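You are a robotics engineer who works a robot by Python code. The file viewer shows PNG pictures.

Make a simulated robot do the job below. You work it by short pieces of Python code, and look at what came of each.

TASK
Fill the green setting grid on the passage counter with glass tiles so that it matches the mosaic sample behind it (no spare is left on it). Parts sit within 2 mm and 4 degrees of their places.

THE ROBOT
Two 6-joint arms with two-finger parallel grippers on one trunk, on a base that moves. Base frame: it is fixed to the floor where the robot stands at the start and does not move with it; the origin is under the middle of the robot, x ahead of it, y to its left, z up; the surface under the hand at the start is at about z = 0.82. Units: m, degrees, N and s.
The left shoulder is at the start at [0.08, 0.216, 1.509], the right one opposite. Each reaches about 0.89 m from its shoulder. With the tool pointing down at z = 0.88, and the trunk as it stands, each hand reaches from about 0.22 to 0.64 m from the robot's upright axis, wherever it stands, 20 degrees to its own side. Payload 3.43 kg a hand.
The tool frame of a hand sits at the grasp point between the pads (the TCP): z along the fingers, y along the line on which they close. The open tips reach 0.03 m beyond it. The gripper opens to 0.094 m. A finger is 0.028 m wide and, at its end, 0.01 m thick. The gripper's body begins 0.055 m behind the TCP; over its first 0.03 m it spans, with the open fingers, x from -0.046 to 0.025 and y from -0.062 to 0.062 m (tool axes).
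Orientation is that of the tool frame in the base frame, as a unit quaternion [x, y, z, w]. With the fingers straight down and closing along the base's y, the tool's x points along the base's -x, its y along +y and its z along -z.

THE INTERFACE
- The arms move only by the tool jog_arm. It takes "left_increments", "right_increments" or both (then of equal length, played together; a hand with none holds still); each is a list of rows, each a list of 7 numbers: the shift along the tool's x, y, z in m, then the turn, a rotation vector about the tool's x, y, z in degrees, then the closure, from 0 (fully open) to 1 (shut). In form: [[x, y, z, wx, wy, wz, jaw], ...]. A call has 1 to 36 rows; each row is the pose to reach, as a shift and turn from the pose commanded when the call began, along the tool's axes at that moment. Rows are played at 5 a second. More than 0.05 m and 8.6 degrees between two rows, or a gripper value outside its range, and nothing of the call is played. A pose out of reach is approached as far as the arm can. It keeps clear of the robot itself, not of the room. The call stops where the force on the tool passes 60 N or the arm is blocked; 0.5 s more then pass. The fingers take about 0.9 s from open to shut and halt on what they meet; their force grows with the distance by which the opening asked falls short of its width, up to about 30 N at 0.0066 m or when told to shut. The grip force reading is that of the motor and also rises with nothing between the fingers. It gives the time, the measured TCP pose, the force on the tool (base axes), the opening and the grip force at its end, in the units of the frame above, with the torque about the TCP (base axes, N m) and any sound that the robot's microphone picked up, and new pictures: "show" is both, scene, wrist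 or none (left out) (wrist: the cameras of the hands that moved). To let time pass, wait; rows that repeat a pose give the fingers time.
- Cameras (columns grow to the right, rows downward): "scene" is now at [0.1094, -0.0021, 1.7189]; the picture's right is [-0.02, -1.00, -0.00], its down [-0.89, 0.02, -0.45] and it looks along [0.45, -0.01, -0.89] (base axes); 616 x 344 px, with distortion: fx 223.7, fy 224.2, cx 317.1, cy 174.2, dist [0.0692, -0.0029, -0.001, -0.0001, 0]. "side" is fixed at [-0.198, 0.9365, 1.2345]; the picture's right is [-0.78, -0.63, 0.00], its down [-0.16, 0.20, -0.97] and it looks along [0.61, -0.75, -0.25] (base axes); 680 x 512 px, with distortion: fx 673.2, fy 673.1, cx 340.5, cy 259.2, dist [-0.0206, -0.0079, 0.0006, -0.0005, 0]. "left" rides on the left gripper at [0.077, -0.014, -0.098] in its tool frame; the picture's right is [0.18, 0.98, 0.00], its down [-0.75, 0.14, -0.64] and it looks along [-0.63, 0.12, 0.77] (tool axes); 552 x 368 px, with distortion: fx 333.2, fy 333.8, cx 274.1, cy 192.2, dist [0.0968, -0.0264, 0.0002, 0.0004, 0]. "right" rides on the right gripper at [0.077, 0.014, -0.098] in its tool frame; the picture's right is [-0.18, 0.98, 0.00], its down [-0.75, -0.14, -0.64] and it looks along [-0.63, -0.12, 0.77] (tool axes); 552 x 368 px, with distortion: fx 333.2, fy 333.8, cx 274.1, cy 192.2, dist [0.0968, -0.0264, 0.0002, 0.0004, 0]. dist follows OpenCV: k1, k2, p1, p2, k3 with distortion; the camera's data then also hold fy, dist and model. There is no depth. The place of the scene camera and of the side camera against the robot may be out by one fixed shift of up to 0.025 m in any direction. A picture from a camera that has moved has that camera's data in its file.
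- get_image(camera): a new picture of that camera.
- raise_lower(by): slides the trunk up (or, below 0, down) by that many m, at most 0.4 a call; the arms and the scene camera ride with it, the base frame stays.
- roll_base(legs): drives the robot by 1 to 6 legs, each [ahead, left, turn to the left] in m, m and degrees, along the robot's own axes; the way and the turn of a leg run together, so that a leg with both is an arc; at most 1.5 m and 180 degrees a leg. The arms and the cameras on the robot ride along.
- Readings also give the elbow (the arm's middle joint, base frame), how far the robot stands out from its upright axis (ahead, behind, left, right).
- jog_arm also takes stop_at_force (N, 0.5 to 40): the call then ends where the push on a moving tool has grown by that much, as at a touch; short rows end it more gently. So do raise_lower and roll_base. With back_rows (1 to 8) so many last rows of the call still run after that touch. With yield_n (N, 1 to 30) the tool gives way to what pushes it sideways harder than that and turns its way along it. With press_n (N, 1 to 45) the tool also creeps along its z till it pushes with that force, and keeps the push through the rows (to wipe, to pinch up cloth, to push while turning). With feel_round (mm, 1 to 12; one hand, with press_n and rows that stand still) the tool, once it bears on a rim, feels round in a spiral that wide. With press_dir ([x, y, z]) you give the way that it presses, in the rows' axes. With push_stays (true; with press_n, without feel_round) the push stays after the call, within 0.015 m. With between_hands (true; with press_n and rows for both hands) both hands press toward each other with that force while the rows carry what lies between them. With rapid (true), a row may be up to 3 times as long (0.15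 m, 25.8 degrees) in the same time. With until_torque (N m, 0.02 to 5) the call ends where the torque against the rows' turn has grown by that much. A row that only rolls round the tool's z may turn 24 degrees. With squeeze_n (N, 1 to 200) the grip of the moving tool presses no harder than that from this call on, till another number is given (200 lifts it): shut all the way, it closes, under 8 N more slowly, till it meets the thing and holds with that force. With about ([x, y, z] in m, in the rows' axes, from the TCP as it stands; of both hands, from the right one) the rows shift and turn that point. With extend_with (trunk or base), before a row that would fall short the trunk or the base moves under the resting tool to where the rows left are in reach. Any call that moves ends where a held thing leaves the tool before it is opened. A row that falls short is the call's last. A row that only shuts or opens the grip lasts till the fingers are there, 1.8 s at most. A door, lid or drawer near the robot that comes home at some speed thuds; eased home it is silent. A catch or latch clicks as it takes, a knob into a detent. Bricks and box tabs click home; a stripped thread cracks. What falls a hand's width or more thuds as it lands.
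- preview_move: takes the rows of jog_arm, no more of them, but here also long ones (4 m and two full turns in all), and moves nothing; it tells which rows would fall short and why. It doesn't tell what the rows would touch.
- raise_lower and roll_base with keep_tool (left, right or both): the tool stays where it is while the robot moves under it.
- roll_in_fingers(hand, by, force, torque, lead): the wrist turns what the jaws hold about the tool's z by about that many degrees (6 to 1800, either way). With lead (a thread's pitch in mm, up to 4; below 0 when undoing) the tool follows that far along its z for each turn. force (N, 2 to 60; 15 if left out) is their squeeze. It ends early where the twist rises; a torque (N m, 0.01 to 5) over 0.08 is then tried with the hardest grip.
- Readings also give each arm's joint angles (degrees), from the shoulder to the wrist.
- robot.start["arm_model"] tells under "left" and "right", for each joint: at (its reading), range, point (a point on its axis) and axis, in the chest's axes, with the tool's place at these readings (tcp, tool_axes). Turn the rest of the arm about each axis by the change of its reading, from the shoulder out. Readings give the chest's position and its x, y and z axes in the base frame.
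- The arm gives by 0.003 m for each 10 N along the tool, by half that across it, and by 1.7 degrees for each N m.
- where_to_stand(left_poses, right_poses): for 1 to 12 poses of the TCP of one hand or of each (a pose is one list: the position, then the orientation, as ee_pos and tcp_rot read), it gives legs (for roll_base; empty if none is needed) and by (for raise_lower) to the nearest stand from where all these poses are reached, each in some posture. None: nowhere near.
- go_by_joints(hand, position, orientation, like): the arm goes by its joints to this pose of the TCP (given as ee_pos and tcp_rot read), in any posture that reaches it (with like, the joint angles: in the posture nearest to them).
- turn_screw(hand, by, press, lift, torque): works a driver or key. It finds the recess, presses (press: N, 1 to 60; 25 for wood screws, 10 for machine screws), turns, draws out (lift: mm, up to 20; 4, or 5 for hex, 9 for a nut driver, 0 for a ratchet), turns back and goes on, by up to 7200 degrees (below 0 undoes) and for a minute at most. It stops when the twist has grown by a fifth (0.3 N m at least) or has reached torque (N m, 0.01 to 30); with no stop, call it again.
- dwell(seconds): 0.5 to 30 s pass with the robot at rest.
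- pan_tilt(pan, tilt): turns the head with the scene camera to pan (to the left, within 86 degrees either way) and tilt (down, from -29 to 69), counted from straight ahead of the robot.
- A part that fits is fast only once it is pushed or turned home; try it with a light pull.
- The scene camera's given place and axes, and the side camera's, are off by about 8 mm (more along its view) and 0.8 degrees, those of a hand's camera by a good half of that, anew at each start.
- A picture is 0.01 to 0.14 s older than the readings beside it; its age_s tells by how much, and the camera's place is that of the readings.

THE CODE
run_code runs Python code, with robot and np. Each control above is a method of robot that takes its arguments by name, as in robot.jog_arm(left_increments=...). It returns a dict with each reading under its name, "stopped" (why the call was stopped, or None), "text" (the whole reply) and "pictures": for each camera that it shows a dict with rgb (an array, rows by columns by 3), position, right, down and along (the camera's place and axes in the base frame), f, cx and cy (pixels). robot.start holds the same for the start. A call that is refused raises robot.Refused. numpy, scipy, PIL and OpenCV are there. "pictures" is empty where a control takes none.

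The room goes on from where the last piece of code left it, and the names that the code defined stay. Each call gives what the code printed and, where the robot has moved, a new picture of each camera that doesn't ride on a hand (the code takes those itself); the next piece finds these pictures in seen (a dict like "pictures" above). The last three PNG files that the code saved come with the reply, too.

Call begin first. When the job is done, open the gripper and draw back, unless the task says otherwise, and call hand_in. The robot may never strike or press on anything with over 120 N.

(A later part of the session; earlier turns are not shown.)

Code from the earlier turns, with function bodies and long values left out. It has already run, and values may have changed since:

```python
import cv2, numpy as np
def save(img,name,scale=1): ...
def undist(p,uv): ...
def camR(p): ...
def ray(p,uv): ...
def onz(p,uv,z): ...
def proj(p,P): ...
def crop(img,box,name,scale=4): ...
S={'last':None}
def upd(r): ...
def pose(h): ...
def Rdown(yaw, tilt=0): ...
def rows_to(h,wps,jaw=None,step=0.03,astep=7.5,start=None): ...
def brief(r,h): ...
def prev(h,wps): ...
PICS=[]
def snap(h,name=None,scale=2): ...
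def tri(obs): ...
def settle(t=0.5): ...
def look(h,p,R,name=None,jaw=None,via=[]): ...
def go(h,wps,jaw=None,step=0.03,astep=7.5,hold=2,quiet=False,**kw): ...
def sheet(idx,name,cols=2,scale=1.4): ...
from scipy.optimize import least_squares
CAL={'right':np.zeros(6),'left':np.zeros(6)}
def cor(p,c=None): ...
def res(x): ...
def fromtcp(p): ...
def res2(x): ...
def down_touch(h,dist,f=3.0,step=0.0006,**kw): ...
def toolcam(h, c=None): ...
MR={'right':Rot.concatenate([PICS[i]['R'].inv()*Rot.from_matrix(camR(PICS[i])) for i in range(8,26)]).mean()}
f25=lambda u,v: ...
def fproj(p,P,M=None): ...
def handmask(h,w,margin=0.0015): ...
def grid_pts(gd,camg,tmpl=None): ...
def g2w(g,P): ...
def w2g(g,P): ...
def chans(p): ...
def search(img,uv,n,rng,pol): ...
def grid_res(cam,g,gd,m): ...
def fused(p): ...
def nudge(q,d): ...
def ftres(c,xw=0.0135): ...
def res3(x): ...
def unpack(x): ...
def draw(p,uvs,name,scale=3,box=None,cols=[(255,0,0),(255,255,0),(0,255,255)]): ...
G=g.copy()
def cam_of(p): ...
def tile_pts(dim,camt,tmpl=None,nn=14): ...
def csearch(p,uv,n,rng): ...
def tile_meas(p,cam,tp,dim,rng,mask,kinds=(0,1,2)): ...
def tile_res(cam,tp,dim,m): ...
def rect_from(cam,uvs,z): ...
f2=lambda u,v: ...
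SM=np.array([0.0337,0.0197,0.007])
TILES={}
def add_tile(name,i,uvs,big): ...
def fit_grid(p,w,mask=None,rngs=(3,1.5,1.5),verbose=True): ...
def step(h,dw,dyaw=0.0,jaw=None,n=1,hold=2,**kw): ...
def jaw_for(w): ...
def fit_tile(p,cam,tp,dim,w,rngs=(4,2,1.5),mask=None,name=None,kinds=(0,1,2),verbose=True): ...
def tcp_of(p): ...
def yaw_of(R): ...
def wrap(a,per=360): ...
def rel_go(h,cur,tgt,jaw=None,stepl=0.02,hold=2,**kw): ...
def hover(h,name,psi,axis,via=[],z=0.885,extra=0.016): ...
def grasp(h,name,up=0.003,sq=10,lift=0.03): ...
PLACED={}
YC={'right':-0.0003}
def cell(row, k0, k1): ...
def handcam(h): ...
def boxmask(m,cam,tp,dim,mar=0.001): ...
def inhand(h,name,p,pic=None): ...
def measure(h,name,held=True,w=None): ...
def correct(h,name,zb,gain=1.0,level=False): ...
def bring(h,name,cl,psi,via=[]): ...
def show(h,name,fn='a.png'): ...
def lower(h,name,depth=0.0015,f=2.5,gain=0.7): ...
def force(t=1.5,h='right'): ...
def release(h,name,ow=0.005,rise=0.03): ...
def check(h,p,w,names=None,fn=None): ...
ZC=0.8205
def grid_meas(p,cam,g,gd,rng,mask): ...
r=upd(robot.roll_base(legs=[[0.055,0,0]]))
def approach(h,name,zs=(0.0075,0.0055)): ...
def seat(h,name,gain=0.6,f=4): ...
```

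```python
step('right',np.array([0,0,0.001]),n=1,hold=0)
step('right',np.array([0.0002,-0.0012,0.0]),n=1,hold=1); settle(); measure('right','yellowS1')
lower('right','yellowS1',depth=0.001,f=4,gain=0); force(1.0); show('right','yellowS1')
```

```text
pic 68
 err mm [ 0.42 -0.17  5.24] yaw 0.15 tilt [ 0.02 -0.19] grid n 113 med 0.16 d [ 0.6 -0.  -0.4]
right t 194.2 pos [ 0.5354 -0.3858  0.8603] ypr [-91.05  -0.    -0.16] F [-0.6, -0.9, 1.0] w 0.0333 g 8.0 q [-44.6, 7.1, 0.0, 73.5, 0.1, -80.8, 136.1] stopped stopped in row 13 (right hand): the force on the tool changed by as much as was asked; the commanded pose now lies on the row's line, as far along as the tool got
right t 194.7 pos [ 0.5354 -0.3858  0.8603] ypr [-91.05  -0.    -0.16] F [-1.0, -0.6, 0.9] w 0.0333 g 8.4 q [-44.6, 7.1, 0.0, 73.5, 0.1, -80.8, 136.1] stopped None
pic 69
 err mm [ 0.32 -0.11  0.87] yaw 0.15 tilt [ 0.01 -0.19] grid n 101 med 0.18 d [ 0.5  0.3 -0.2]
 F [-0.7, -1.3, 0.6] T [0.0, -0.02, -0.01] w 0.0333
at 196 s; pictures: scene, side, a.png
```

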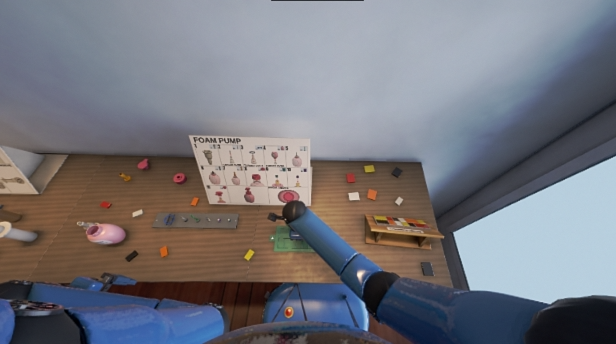

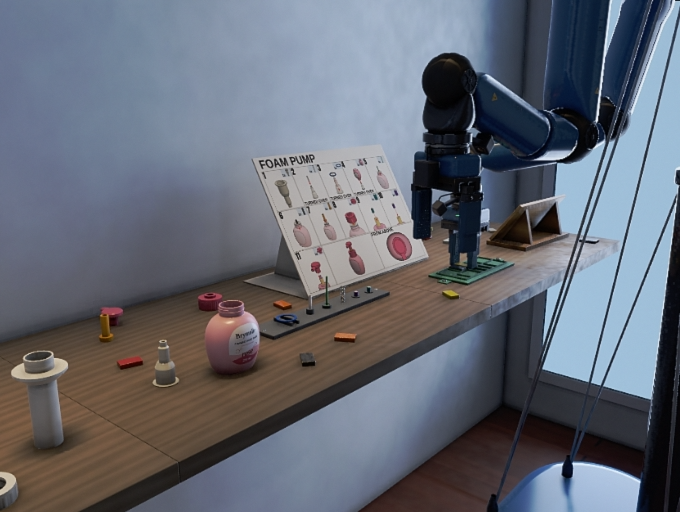

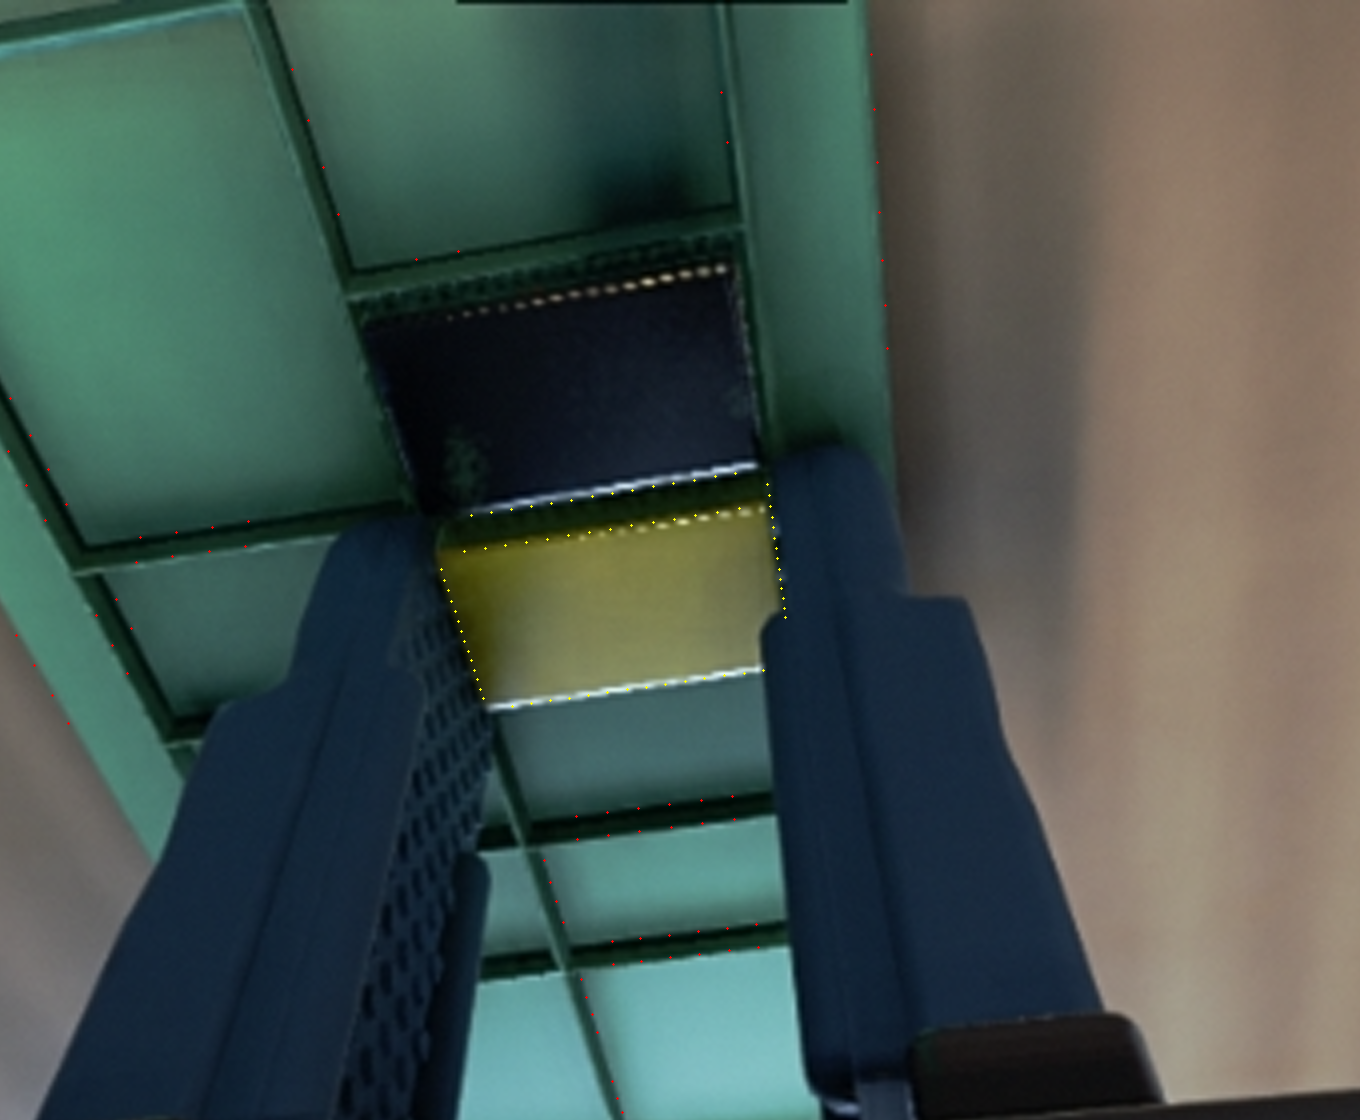

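```python
release('right','yellowS1')
def hover(h,name,psi,axis,via=[],z=0.885,extra=0.016,xoff=0.0):
    # xoff: the tile's place in the hand, toward the camera (m)
    T=TILES[name]; w=T['dim'][axis]+extra; T['psi']=psi;T['axis']=axis;T['w']=w;T['xoff']=xoff; T.pop('ih',None)
    th=np.degrees(T['tp'][3])+(90 if axis==0 else 0); psi=psi+wrap(th-psi,180)
    go(h,via+[(np.r_[aim(T,psi),z],Rdown(psi))],jaw=jaw_for(w+0.02),quiet=True); settle()
    p=snap(h); T['tp'],m=fit_tile(p,cam_of(p),T['tp'],T['dim'],w+0.02,rngs=(6,3,1.5))
    assert len(m['idx'])>35
    psi=psi+wrap(np.degrees(T['tp'][3])+(90 if axis==0 else 0)-psi,180)
    rel_go(h,tcp_of(p),[(np.r_[aim(T,psi),0.865],Rdown(psi))],jaw=jaw_for(w)); r=settle(); brief(r,h)
    p=snap(h); T['tp'],m=fit_tile(p,cam_of(p),T['tp'],T['dim'],w,name='a.png')
    T['psi']=psi+wrap(np.degrees(T['tp'][3])+(90 if axis==0 else 0)-psi,180); T['pic']=p
    t,M=tcp_of(p); print(' offset mm',((aim(T,T['psi'])-t[:2])*1000).round(2),'dyaw',round(wrap(T['psi']-yaw_of(M)),2))
def aim(T,psi): return T['tp'][:2]+T['xoff']*np.array([np.cos(np.radians(psi)),np.sin(np.radians(psi))])
def grasp(h,name,up=0.003,sq=10,lift=0.03):
    T=TILES[name]; p=T['pic']
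    r=rel_go(h,tcp_of(p),[(np.r_[aim(T,T['psi']),0.862],Rdown(T['psi']))],hold=1)
    r=step(h,np.array([0,0,-0.016]),n=20,hold=0,stop_at_force=3); brief(r,h)
    assert r['stopped'] and abs(r[h+'_ee_pos'][2]-0.8505)<0.003,'no touch at the counter height'
    r=settle()
    r=step(h,np.array([0,0,up]),n=1,hold=2); r=settle(); brief(r,h)
    p=snap(h); T['pre']=p
    T['tp'],m=fit_tile(p,cam_of(p),T['tp'],T['dim'],T['w'])
    r=step(h,np.zeros(3),jaw=1.0,n=1,hold=5,squeeze_n=sq); r=settle(); brief(r,h)
    T['gw']=r[h+'_width']; T['up']=up; T['shut']=snap(h)
    assert abs(T['gw']-T['dim'][T['axis']])<0.002
    r=step(h,np.array([0,0,lift]),n=5,hold=1); r=settle(); brief(r,h)
    T['held']=snap(h)
    T['ih']=np.array([-T['xoff'],YC[h],-(0.03+up),np.pi/2 if T['axis']==0 else 0.0]); T['ih']=inhand(h,name,T['held']); T['ih']=inhand(h,name,T['held'])
    ims=[T[k]['rgb'][40:240,170:370] for k in('pre','shut','held')]
    save(np.hstack(ims),'b.png',2.7)
print(TILES['whiteS1']['tp'],np.degrees(TILES['whiteS1']['tp'][3]))
```

```text
right t 198.1 pos [ 0.5355 -0.3857  0.8601] ypr [-91.05  -0.    -0.16] F [0.8, 0.0, 0.4] w 0.0385 g 0.0 q [-44.6, 7.1, 0.0, 73.5, 0.1, -80.8, 136.1] stopped None
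pic 70
right t 200.7 pos [ 0.5344 -0.3854  0.8894] ypr [-91.05  -0.    -0.16] F [-0.5, -0.1, -0.2] w 0.0704 g 0.1 q [-44.6, 5.8, 0.0, 80.5, 0.1, -86.5, 136.2] stopped None
pic 71
 grid fit n 247 med 0.11 d [ 0.1  -0.31 -0.19] [-0.05  0.01 -0.  ] tcp [ 535.11 -385.92  888.94] [-9.109e+01 -7.000e-02 -2.200e-01]
  yellowS1   du -0.09 dv -0.24 mm, yaw 0.25  n 42 med 0.27
[ 0.67537296 -0.79615344  0.8205     -0.73347048] -42.024762766165885
at 201 s; pictures: scene, side, b.png, c.png
```

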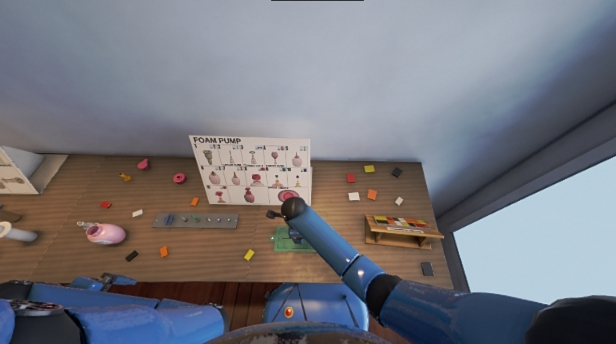

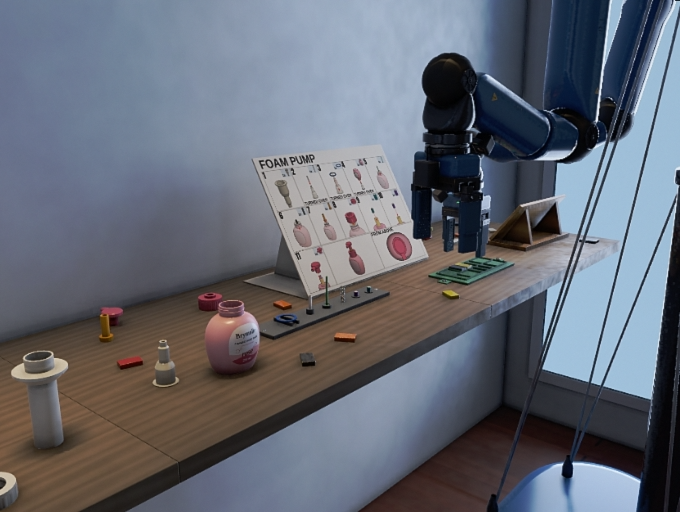

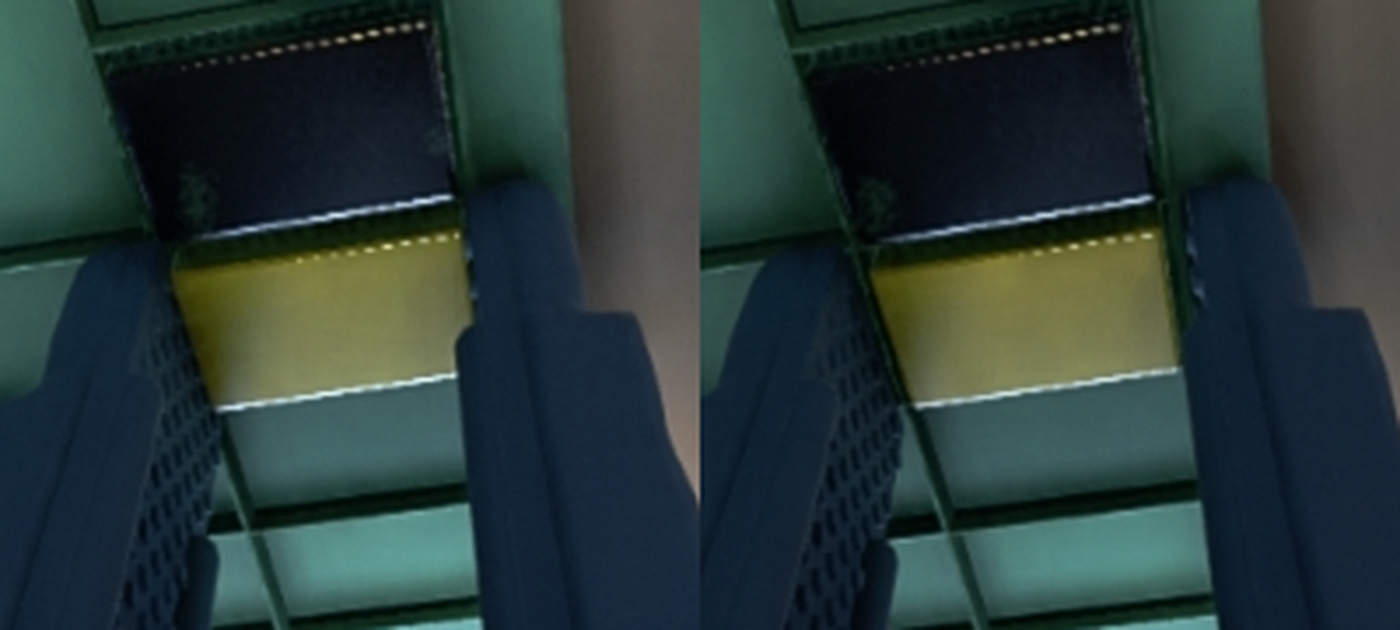

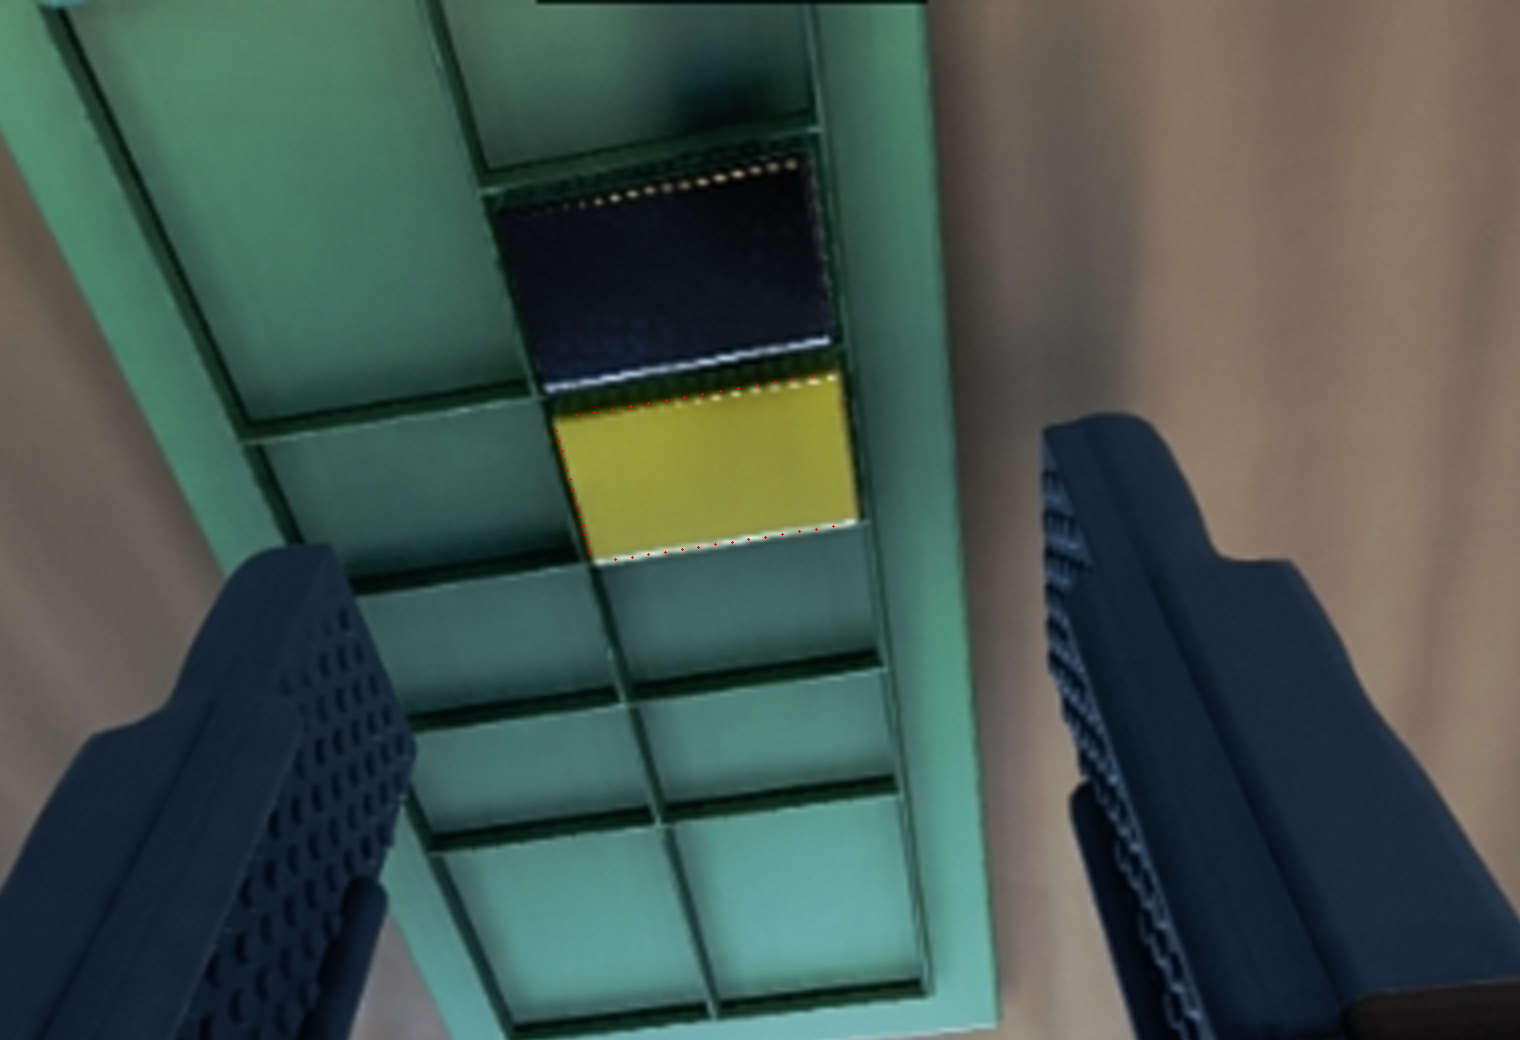

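```python
go('right',[([0.54,-0.40,0.93],Rdown(-85)),([0.63,-0.53,0.96],Rdown(-30)),([0.69,-0.66,0.97],Rdown(10))],quiet=True)
hover('right','whiteS1',48,0,via=[([0.68,-0.79,0.96],Rdown(48))],xoff=0.003)
grasp('right','whiteS1',up=0.0035)
```

```text
pic 72
 tile fit n 70 med 0.48 pose [ 0.6757 -0.7957  0.8205] -41.4 moved [0.29 0.41] 0.62
right t 208.8 pos [ 0.6747 -0.7931  0.8663] ypr [48.41  0.06  0.15] F [-0.4, 0.1, -0.3] w 0.0524 g 0.1 q [18.2, 15.2, 0.0, 63.6, 0.1, -79.0, -66.3] stopped None
pic 73
 tile fit n 65 med 0.58 pose [ 0.6754 -0.7964  0.8205] -41.56 moved [-0.25 -0.64] -0.16
 offset mm [ 2.19 -0.5 ] dyaw -0.02
right t 213.8 pos [ 0.6767 -0.7926  0.8487] ypr [48.41 -0.15  0.06] F [-0.6, 0.7, 0.6] w 0.0502 g 0.6 q [18.2, 16.4, 0.0, 58.9, 0.2, -75.2, -66.2] stopped stopped in row 17 (right hand): the force on the tool changed by as much as was asked; the commanded pose now lies on the row's line, as far along as the tool got
right t 215.4 pos [ 0.6775 -0.7926  0.852 ] ypr [48.52 -0.21 -0.09] F [-0.4, 0.2, 0.6] w 0.0502 g 0.0 q [18.3, 16.2, 0.0, 59.9, 0.2, -75.9, -66.4] stopped None
pic 74
 tile fit n 64 med 0.31 pose [ 0.6751 -0.7954  0.8205] -41.18 moved [-0.36  0.97] 0.38
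right t 218.9 pos [ 0.6776 -0.7926  0.852 ] ypr [48.52 -0.21 -0.09] F [-0.7, 1.0, -0.8] w 0.0333 g 8.1 q [18.3, 16.2, 0.0, 59.8, 0.2, -75.9, -66.3] stopped None
pic 75
right t 220.8 pos [ 0.6778 -0.7942  0.8822] ypr [48.52 -0.21 -0.09] F [0.3, 0.1, -0.2] w 0.0333 g 8.6 q [18.3, 14.5, 0.0, 68.0, 0.2, -82.3, -66.3] stopped None
pic 76
 in hand x -2.05 yaw 0.05 n 27 {0: (13, 0.74), 1: (14, 0.33)}
 in hand x -1.53 yaw -0.19 n 33 {0: (13, 0.19), 1: (7, 1.22), 2: (13, 0.4)}
at 221 s; pictures: scene, side, a.png, b.png
```

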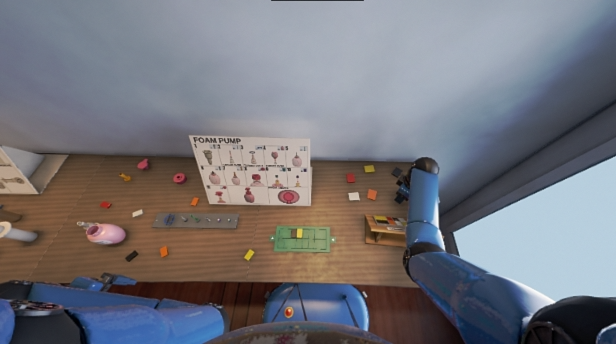

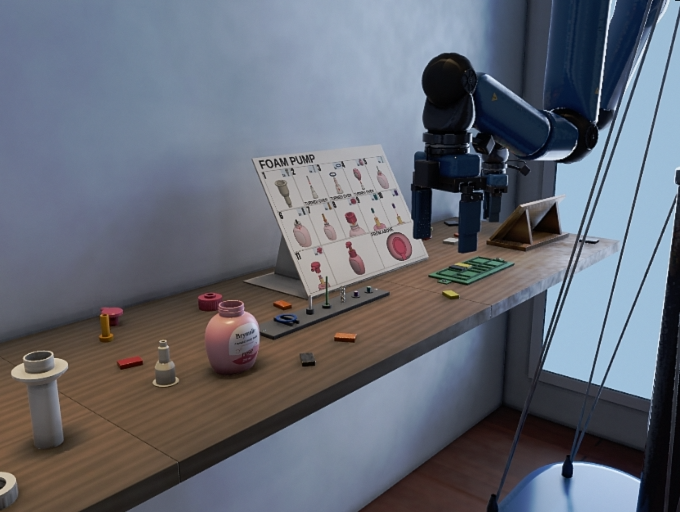

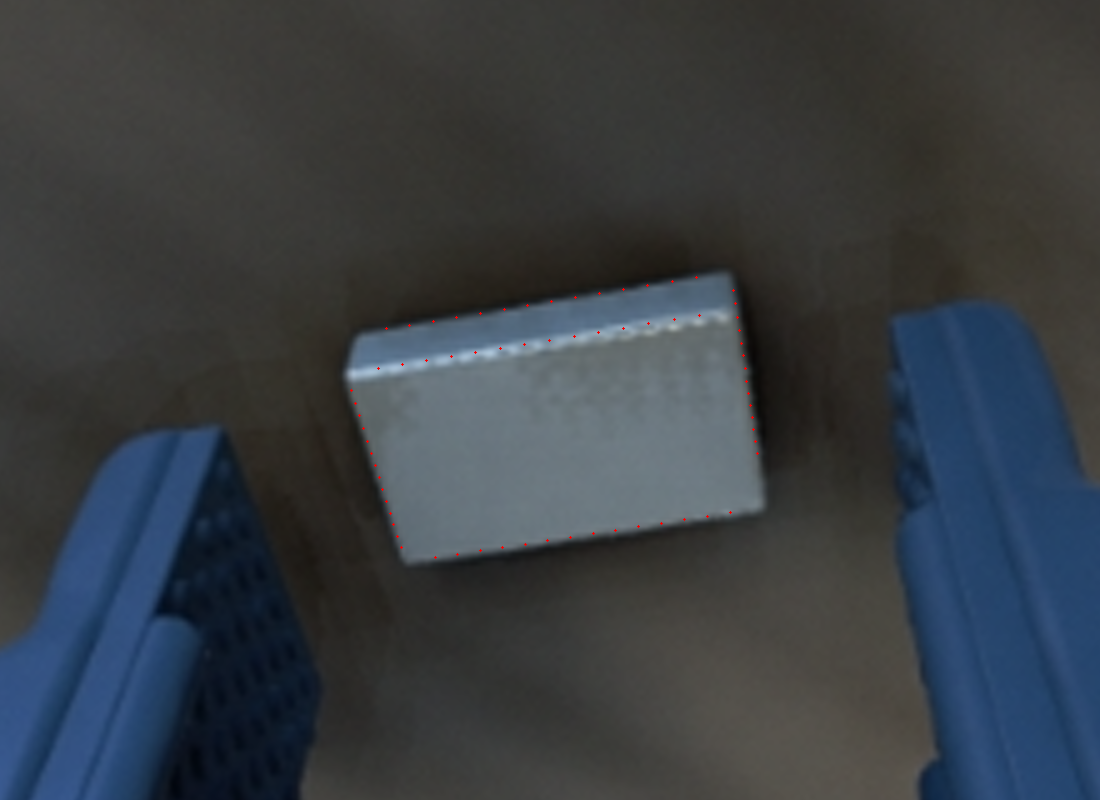

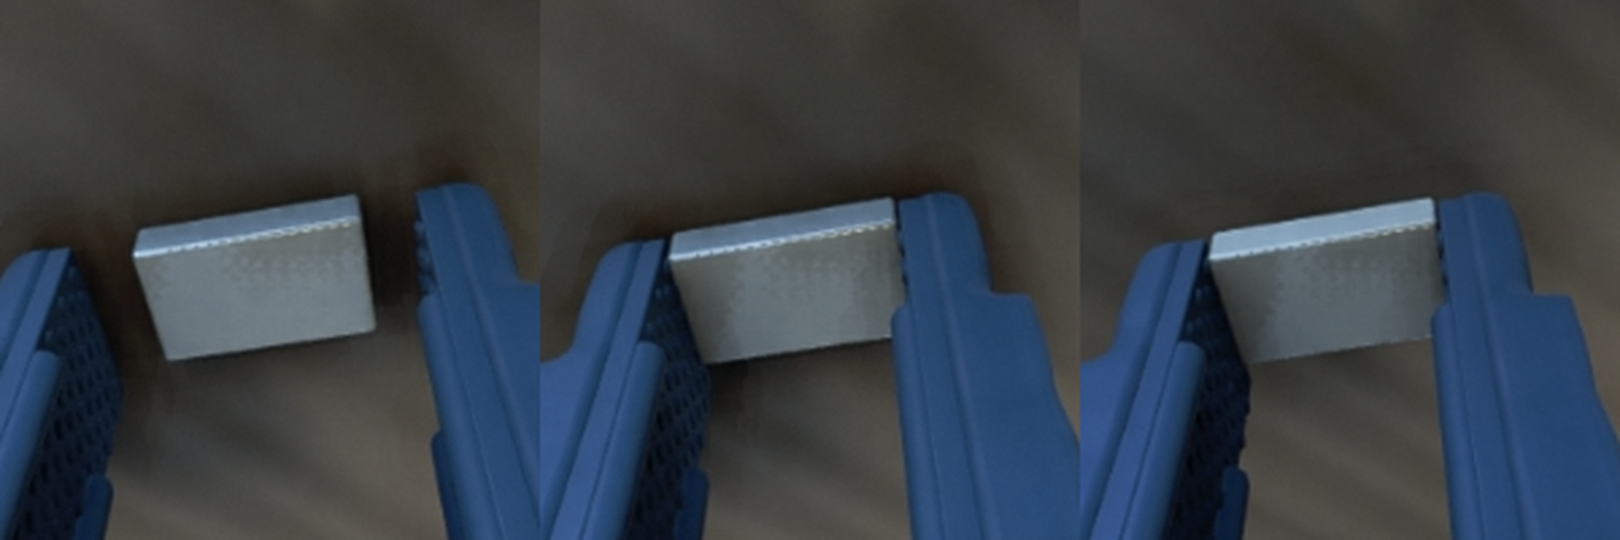

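```python
for i,nm in((72,'whiteS1'),(73,'whiteS1'),(74,'whiteS1'),(57,'yellowS1'),(58,'yellowS1'),(59,'yellowS1'),(38,'blackS1'),(39,'blackS1')):
    p=PICS[i];cam=cam_of(p); mk=handmask('right',0.05); tp,_=fit_tile(p,cam,TILES[nm]['tp'],SM,0.05,verbose=False)
    v=np.r_[tp[0],tp[1],tp[3],SM]
    for rng in(2.5,2,2):
        m=tile_meas(p,cam,np.r_[v[:2],ZC,v[2]],v[3:],rng,mk)
        so=least_squares(lambda v:tile_res(cam,np.r_[v[:2],ZC,v[2]],v[3:],m),v,x_scale=[1e-3,1e-3,0.05,1e-3,1e-3,1e-3],loss='cauchy',f_scale=0.4); v=so.x
    print(i,nm,(v[3:]*1000).round(2),len(m['idx']),np.median(np.abs(so.fun)).round(2))
inhand('right','whiteS1',TILES['whiteS1']['held'],'a.png')
```

```text
72 whiteS1 [34.62 20.69  6.17] 70 0.04
73 whiteS1 [34.69 20.9   6.31] 70 0.05
74 whiteS1 [34.44 20.73  6.31] 70 0.04
57 yellowS1 [34.61 20.33  6.7 ] 70 0.08
58 yellowS1 [34.88 20.56  6.55] 70 0.07
59 yellowS1 [34.65 20.47  6.58] 70 0.08
38 blackS1 [33.31 21.05  5.83] 68 0.11
39 blackS1 [32.82 20.88  5.88] 66 0.1
 in hand x -1.53 yaw -0.16 n 36 {0: (14, 0.17), 1: (8, 1.27), 2: (14, 0.41)}
at 221 s; pictures: a.png
```

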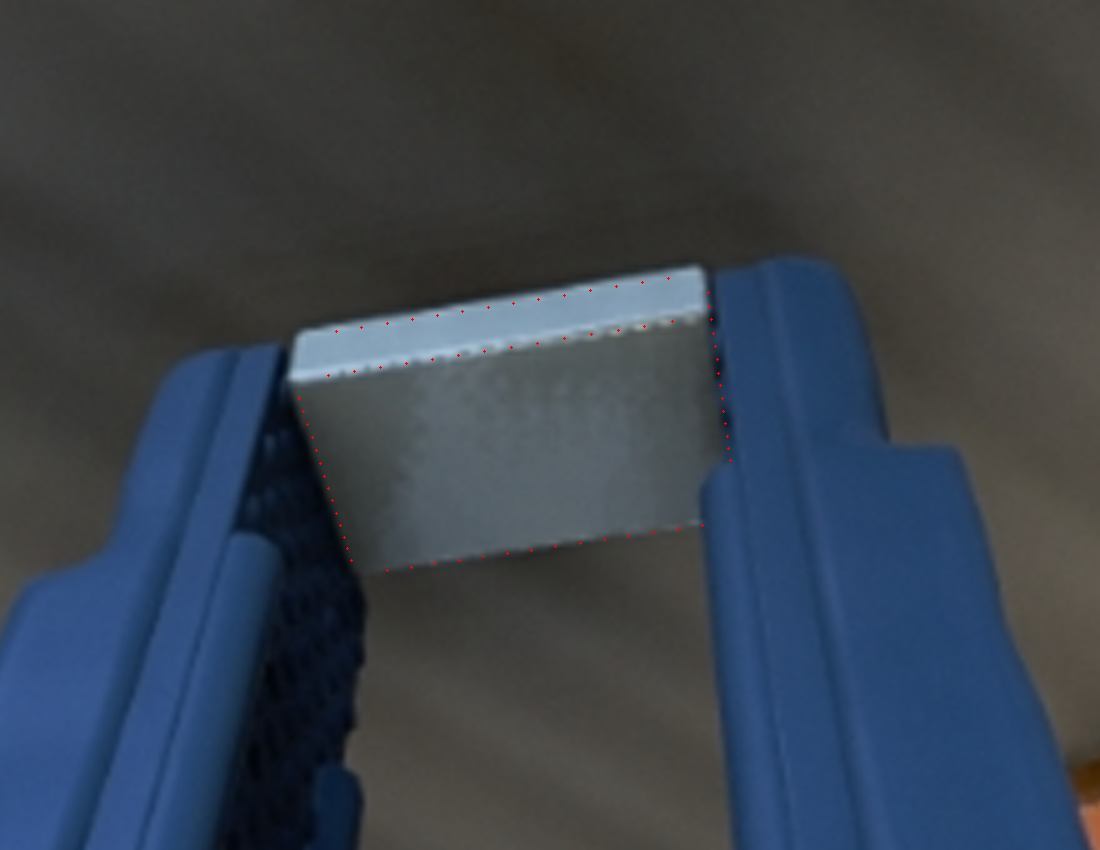

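```python
YC['right']=-0.0007
def inhand(h,name,p,pic=None):
    T=TILES[name]; hc=handcam(h); yw=np.pi/2 if T['axis']==0 else 0.0
    tp=T.get('ih',np.array([0,YC[h],-(0.03+T['up']),yw]))
    mk=handmask(h,T['gw'],0.0008); v=np.array([tp[0],tp[3]])
    mk2=lambda v:np.array([v[0],YC[h],tp[2],v[1]])
    for rng in(3.5,2.5,2.5):
        m=tile_meas(p,hc,mk2(v),T['dim'],rng,mk)
        so=least_squares(lambda v:np.r_[tile_res(hc,mk2(v),T['dim'],m),(v[1]-yw)/0.005],v,x_scale=[1e-3,0.05],loss='cauchy',f_scale=2.0); v=so.x
    r_=so.fun[:-1]
    print(' in hand x %.2f yaw %.2f n %d'%(v[0]*1000,np.degrees(v[1]-yw),len(r_)),{int(k):(int((m['K']==k).sum()),round(float(np.median(np.abs(r_[m['K']==k]))),2)) for k in set(m['K'])})
    if pic:
        P,_,_,K,_=tile_pts(T['dim'],w2g(mk2(v),hc['position'])); draw(p,[fproj(hc,g2w(mk2(v),P[K>=0]))],pic,5,(160,40,380,230))
    return mk2(v)
go('right',[([0.685,-0.78,0.93],Rdown(45)),([0.69,-0.64,0.93],Rdown(0)),([0.62,-0.51,0.92],Rdown(-45))],quiet=True,step=0.025)
bring('right','whiteS1',(1,3,4),-90)
approach('right','whiteS1')
seat('right','whiteS1');
```

```text
in hand x -1.73 yaw -0.05 n 40 {0: (13, 0.18), 1: (14, 1.06), 2: (13, 0.83)}
right t 228.5 pos [ 0.5365 -0.4094  0.8761] ypr [-9.13e+01  2.40e-01 -8.00e-02] F [-0.2, 0.4, -0.7] w 0.0333 g 8.6 q [-41.9, 3.5, 0.0, 80.9, 0.3, -84.2, 133.6] stopped None
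pic 77
 in hand x -1.72 yaw 0.06 n 40 {0: (13, 0.57), 1: (14, 0.85), 2: (13, 0.27)}
pic 78
 err mm [ 0.68  0.54 16.16] yaw -0.03 tilt [ 0.27 -0.1 ] grid n 106 med 0.16 d [-0.4 -0.4 -0.2]
pic 79
 err mm [-0.75 -0.49  9.69] yaw -0.04 tilt [-0.12 -0.08] grid n 103 med 0.19 d [-0.2  0.2 -1.2]
pic 80
 err mm [-0.36 -0.02  7.49] yaw -0.02 tilt [-0.22 -0.12] grid n 101 med 0.16 d [ 0.6 -1.1 -0.9]
pic 81
 err mm [-0.24  0.07  5.24] yaw -0.03 tilt [-0.23 -0.13] grid n 100 med 0.19 d [ 0.1 -0.1 -0.1]
right t 235.3 pos [ 0.5344 -0.4092  0.8602] ypr [-9.13e+01 -2.40e-01 -8.00e-02] F [0.8, -0.8, 1.0] w 0.0333 g 8.3 q [-42.1, 4.2, 0.0, 77.2, -0.1, -81.6, 133.9] stopped stopped in row 13 (right hand): the force on the tool changed by as much as was asked; the commanded pose now lies on the row's line, as far along as the tool got
right t 235.8 pos [ 0.5344 -0.4092  0.8602] ypr [-9.13e+01 -2.40e-01 -8.00e-02] F [-0.7, 0.0, 0.0] w 0.0333 g 8.5 q [-42.1, 4.2, 0.0, 77.1, -0.1, -81.6, 133.9] stopped None
pic 82
 err mm [-0.07 -0.62  0.32] yaw -0.04 tilt [-0.24 -0.12] grid n 101 med 0.21 d [ 0.6 -0.1 -0.4]
 F [-0.6, -1.1, 0.5] T [-0.01, -0.02, -0.01] w 0.0333
at 237 s; pictures: scene, side, a.png
```

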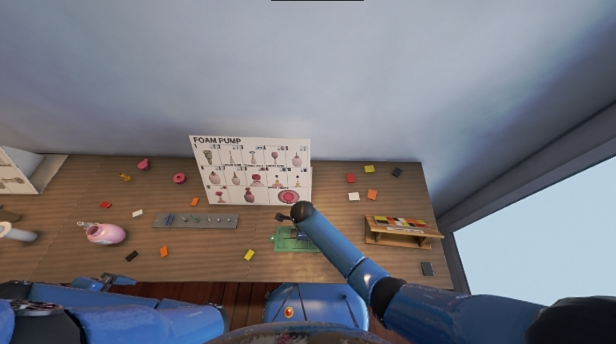

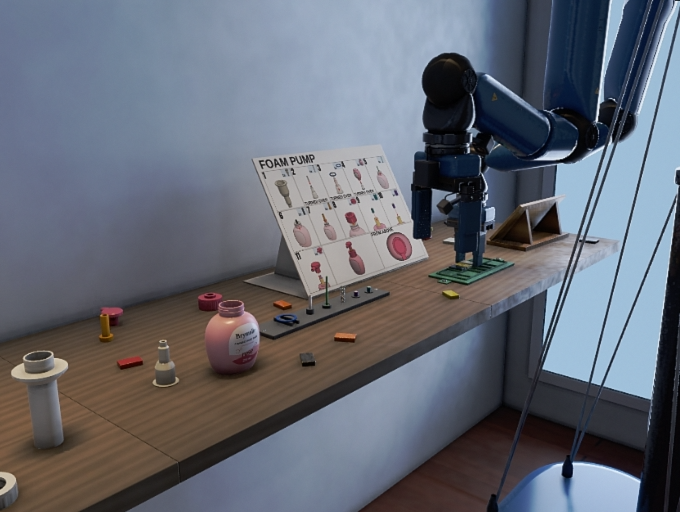

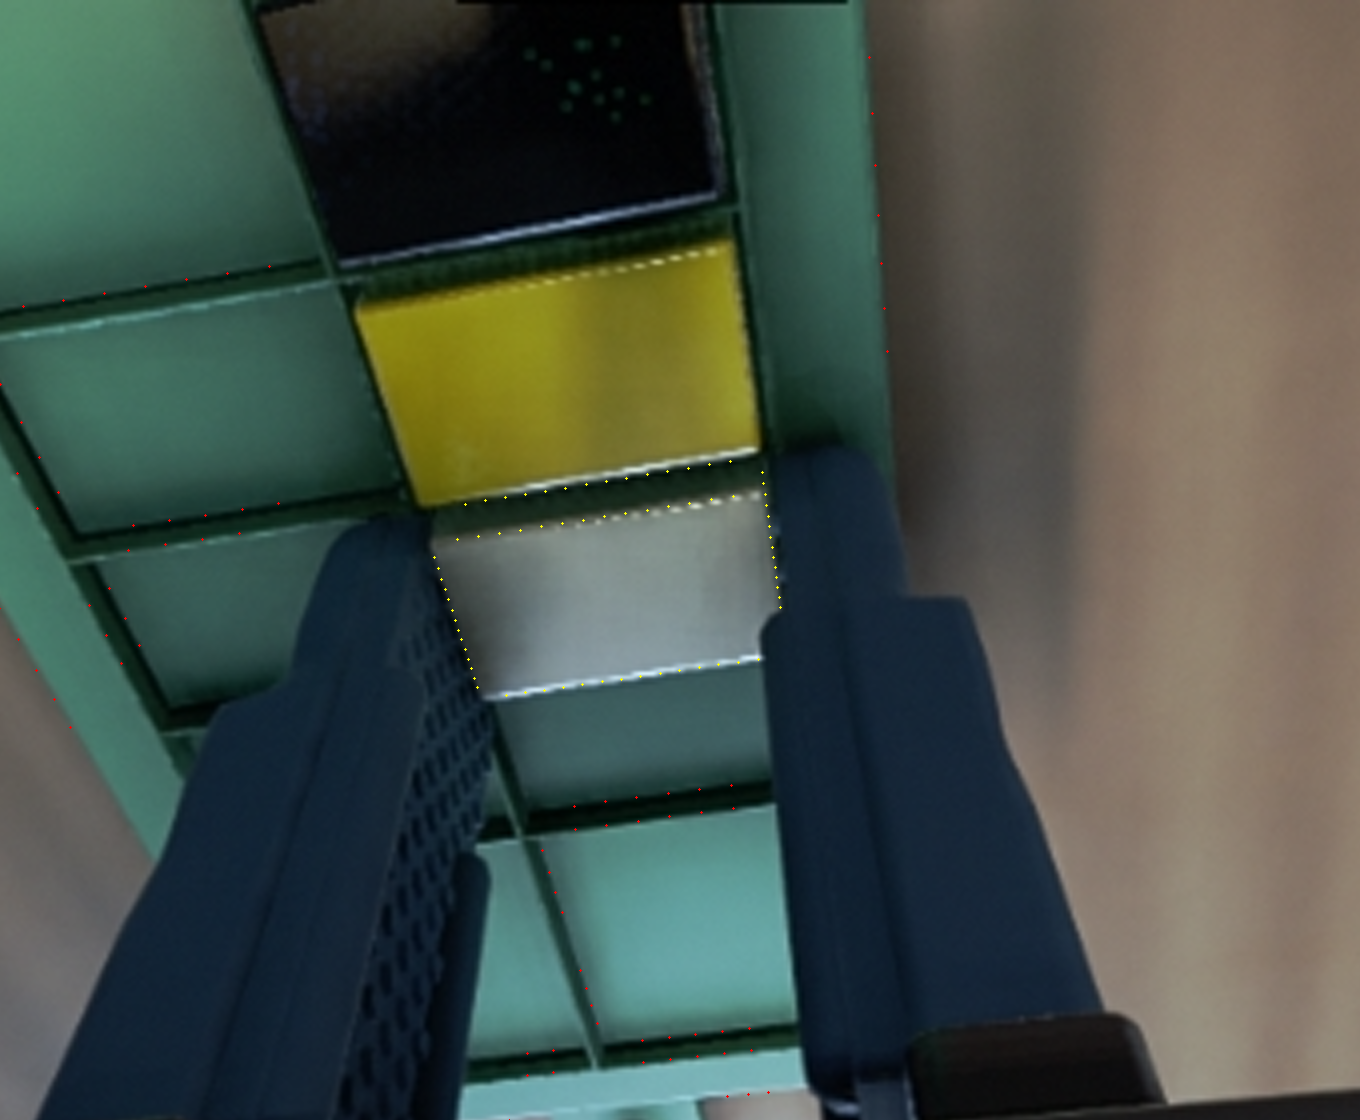

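```python
release('right','whiteS1')
go('right',[([0.55,-0.42,0.95],Rdown(-80)),([0.68,-0.58,1.04],Rdown(5))],quiet=True)
r=upd(robot.raise_lower(by=-0.11)); brief(r,'right'); brief(r,'left'); print(r['right_elbow'],r['left_elbow'])
```

```text
right t 239.2 pos [ 0.5356 -0.4087  0.8607] ypr [-9.13e+01 -2.40e-01 -8.00e-02] F [0.4, -0.2, 0.7] w 0.0386 g 0.0 q [-42.2, 4.3, 0.0, 77.0, -0.1, -81.5, 134.0] stopped None
pic 83
right t 241.7 pos [ 0.5365 -0.41    0.8899] ypr [-9.13e+01 -2.40e-01 -8.00e-02] F [0.1, -0.2, 0.1] w 0.0706 g 0.1 q [-42.0, 3.2, 0.0, 83.7, -0.1, -87.1, 133.8] stopped None
pic 84
 grid fit n 202 med 0.15 d [-0.75 -0.03 -0.74] [-0.02  0.03  0.01] tcp [ 535.84 -410.11  888.96] [-91.31  -0.3   -0.11]
  whiteS1    du -0.27 dv -0.26 mm, yaw -0.44  n 42 med 0.33
right t 247.1 pos [ 0.6788 -0.5805  0.9317] ypr [ 5.04 -0.24  0.22] F [0.0, 0.9, -0.6] w 0.0706 g 0.0 q [-10.4, 12.7, 0.0, 99.2, 0.2, -111.5, 5.8] stopped None
left t 247.1 pos [0.3163 0.0768 0.9183] ypr [ 7.072e+01  1.600e-01 -3.000e-02] F [0.4, 0.2, -0.3] w 0.0942 g 0.1 q [78.7, -5.0, 0.0, 118.0, -0.1, -113.2, -8.5] stopped None
[0.3745, -0.6397, 1.0541] [0.2615, -0.2215, 1.0324]
at 247 s; pictures: scene, side, b.png, c.png
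```

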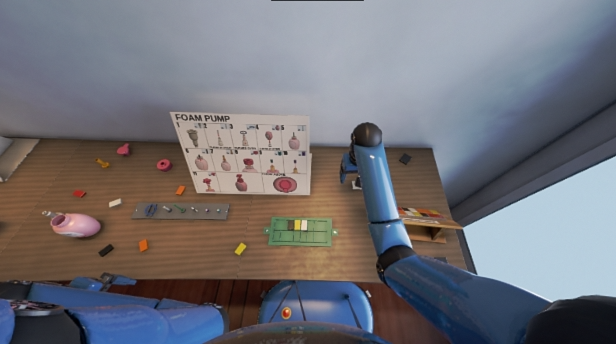

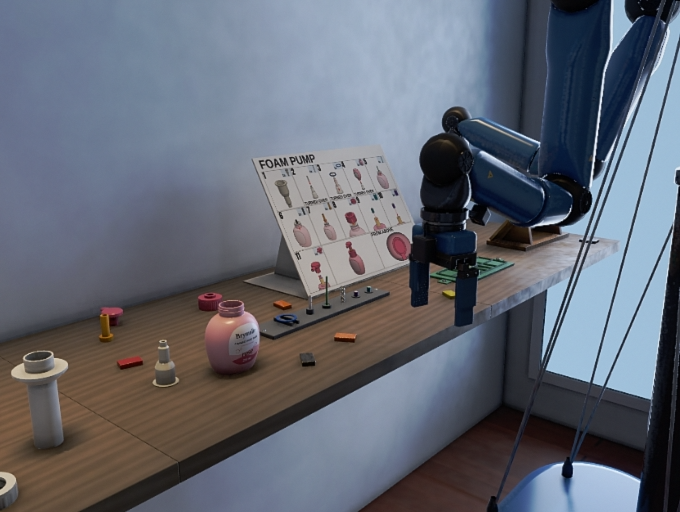

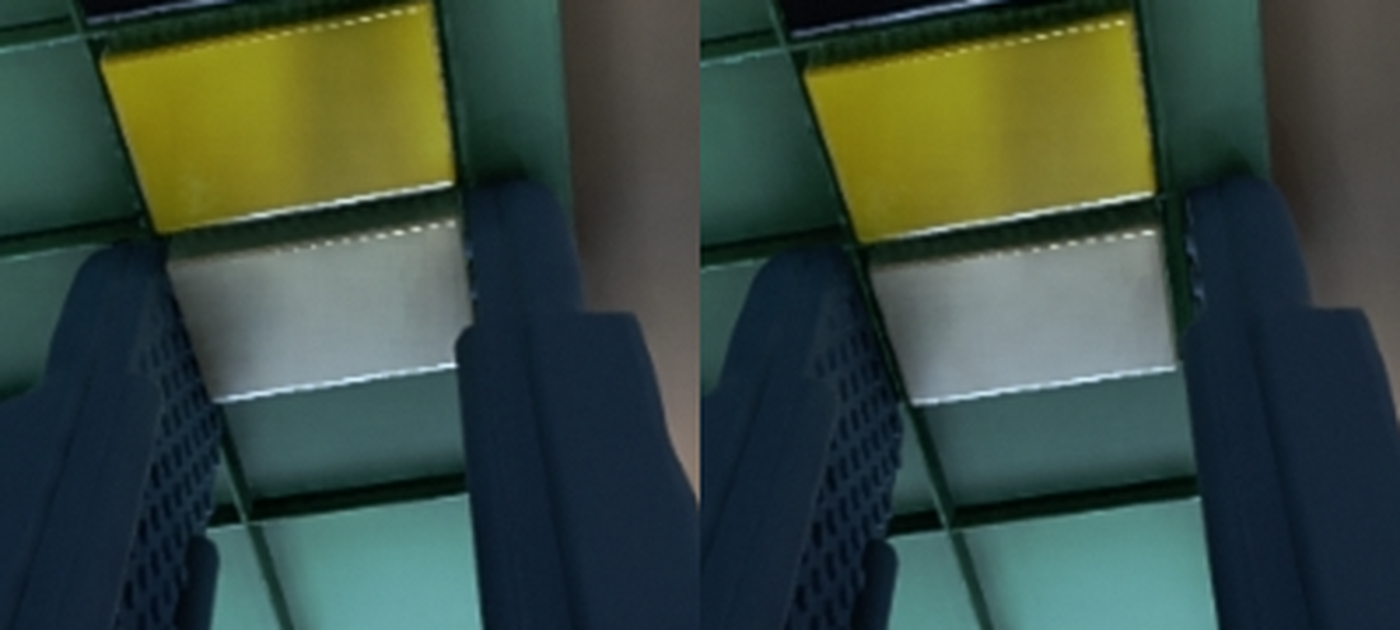

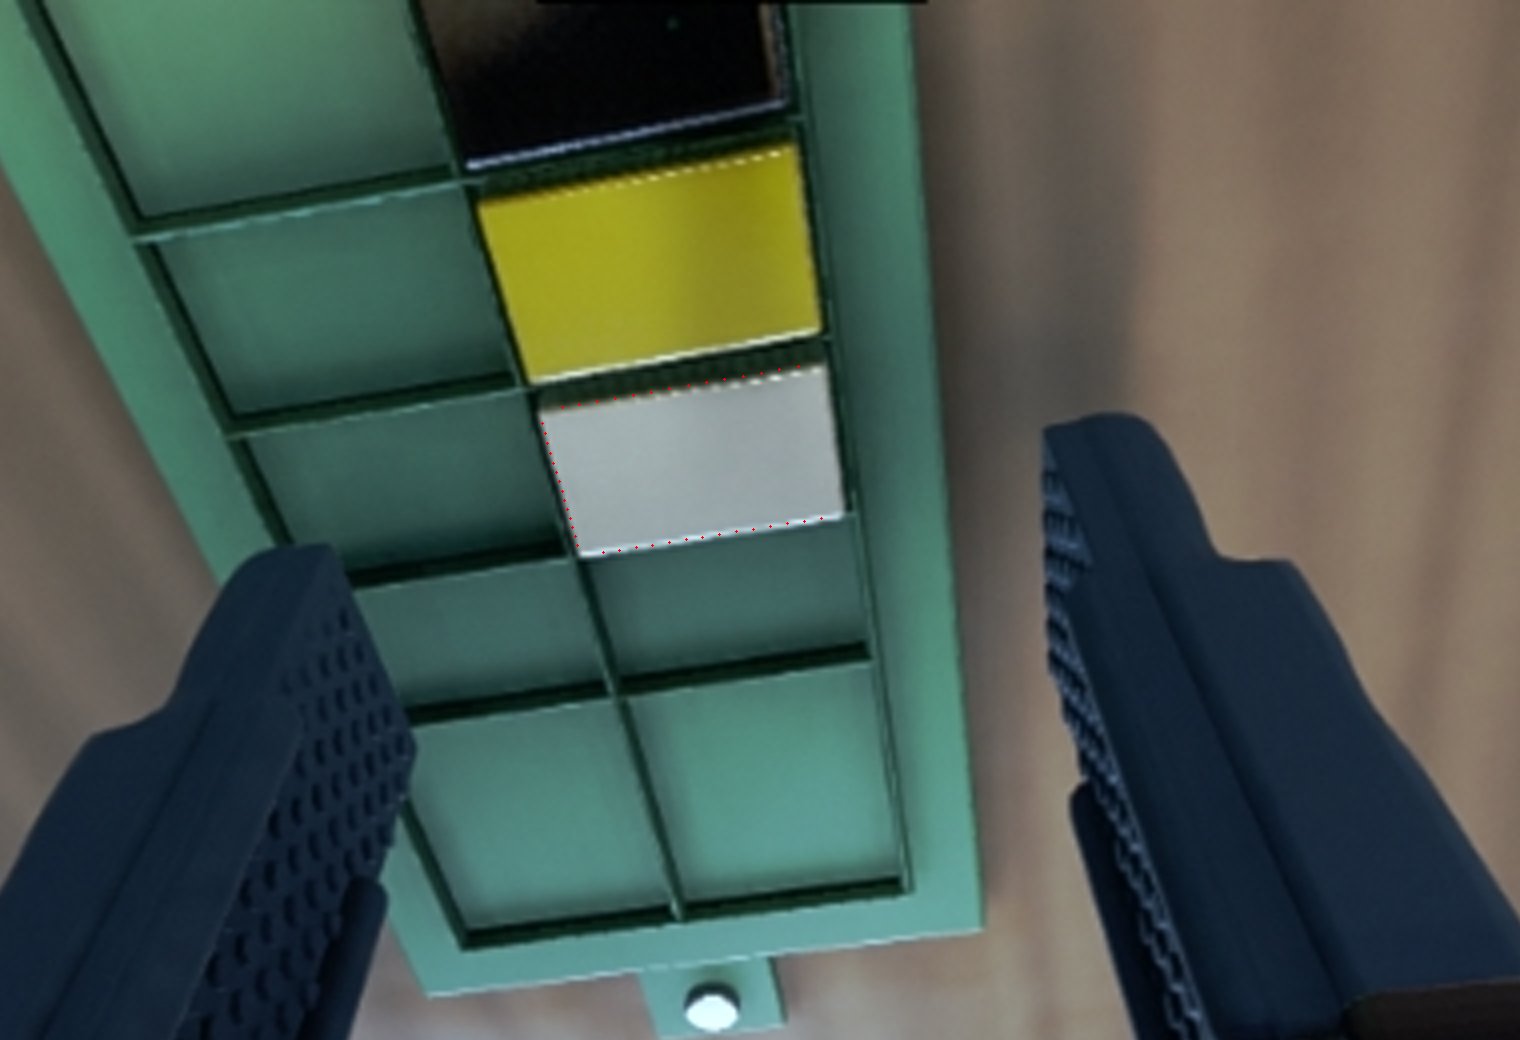

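```python
hover('right','redB',6,0,via=[([0.77,-0.60,0.92],Rdown(6))])
grasp('right','redB',up=0.0035)
print(S['last']['right_elbow'])
```

```text
pic 85
 tile fit n 67 med 0.16 pose [ 0.785  -0.6017  0.8205] -83.97 moved [0.08 0.26] -0.5
right t 250.9 pos [ 0.7851 -0.6006  0.8641] ypr [ 6.07 -0.13  0.22] F [0.5, 0.7, -0.7] w 0.0524 g 0.1 q [-5.9, 29.0, 0.0, 62.3, 0.2, -91.1, 0.2] stopped None
pic 86
 tile fit n 67 med 0.37 pose [ 0.7847 -0.6012  0.8205] -83.97 moved [-0.31  0.55] 0.0
 offset mm [-0.3  -0.15] dyaw -0.01
right t 256.1 pos [ 0.7849 -0.6006  0.8506] ypr [ 6.07  0.12 -0.11] F [-0.7, 0.0, 1.1] w 0.05 g 0.0 q [-6.0, 29.5, 0.0, 58.9, -0.2, -88.4, 0.3] stopped stopped in row 17 (right hand): the force on the tool changed by as much as was asked; the commanded pose now lies on the row's line, as far along as the tool got
right t 257.7 pos [ 0.7851 -0.6012  0.8531] ypr [ 6.07  0.01 -0.23] F [0.5, -0.2, -0.2] w 0.05 g 0.1 q [-6.1, 29.4, 0.0, 59.6, -0.3, -89.0, 0.4] stopped None
pic 87
 tile fit n 65 med 0.49 pose [ 0.785  -0.6018  0.8205] -83.65 moved [ 0.24 -0.68] 0.32
right t 260.8 pos [ 0.7853 -0.6005  0.854 ] ypr [ 6.07 -0.01  0.23] F [0.6, 0.2, 0.9] w 0.0332 g 8.4 q [-5.9, 29.5, 0.0, 59.6, 0.1, -89.1, 0.3] stopped None
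pic 88
right t 262.6 pos [ 0.7853 -0.6014  0.8843] ypr [ 6.07 -0.01  0.23] F [-0.6, -0.7, -0.8] w 0.0332 g 8.5 q [-6.0, 28.8, 0.0, 66.1, 0.1, -94.9, 0.3] stopped None
pic 89
 in hand x -0.57 yaw -0.07 n 45 {0: (15, 0.7), 1: (16, 0.38), 2: (14, 1.57)}
 in hand x -0.57 yaw -0.07 n 45 {0: (15, 0.7), 1: (16, 0.38), 2: (14, 1.57)}
[0.4649, -0.6382, 1.1016]
at 263 s; pictures: scene, side, a.png, b.png
```

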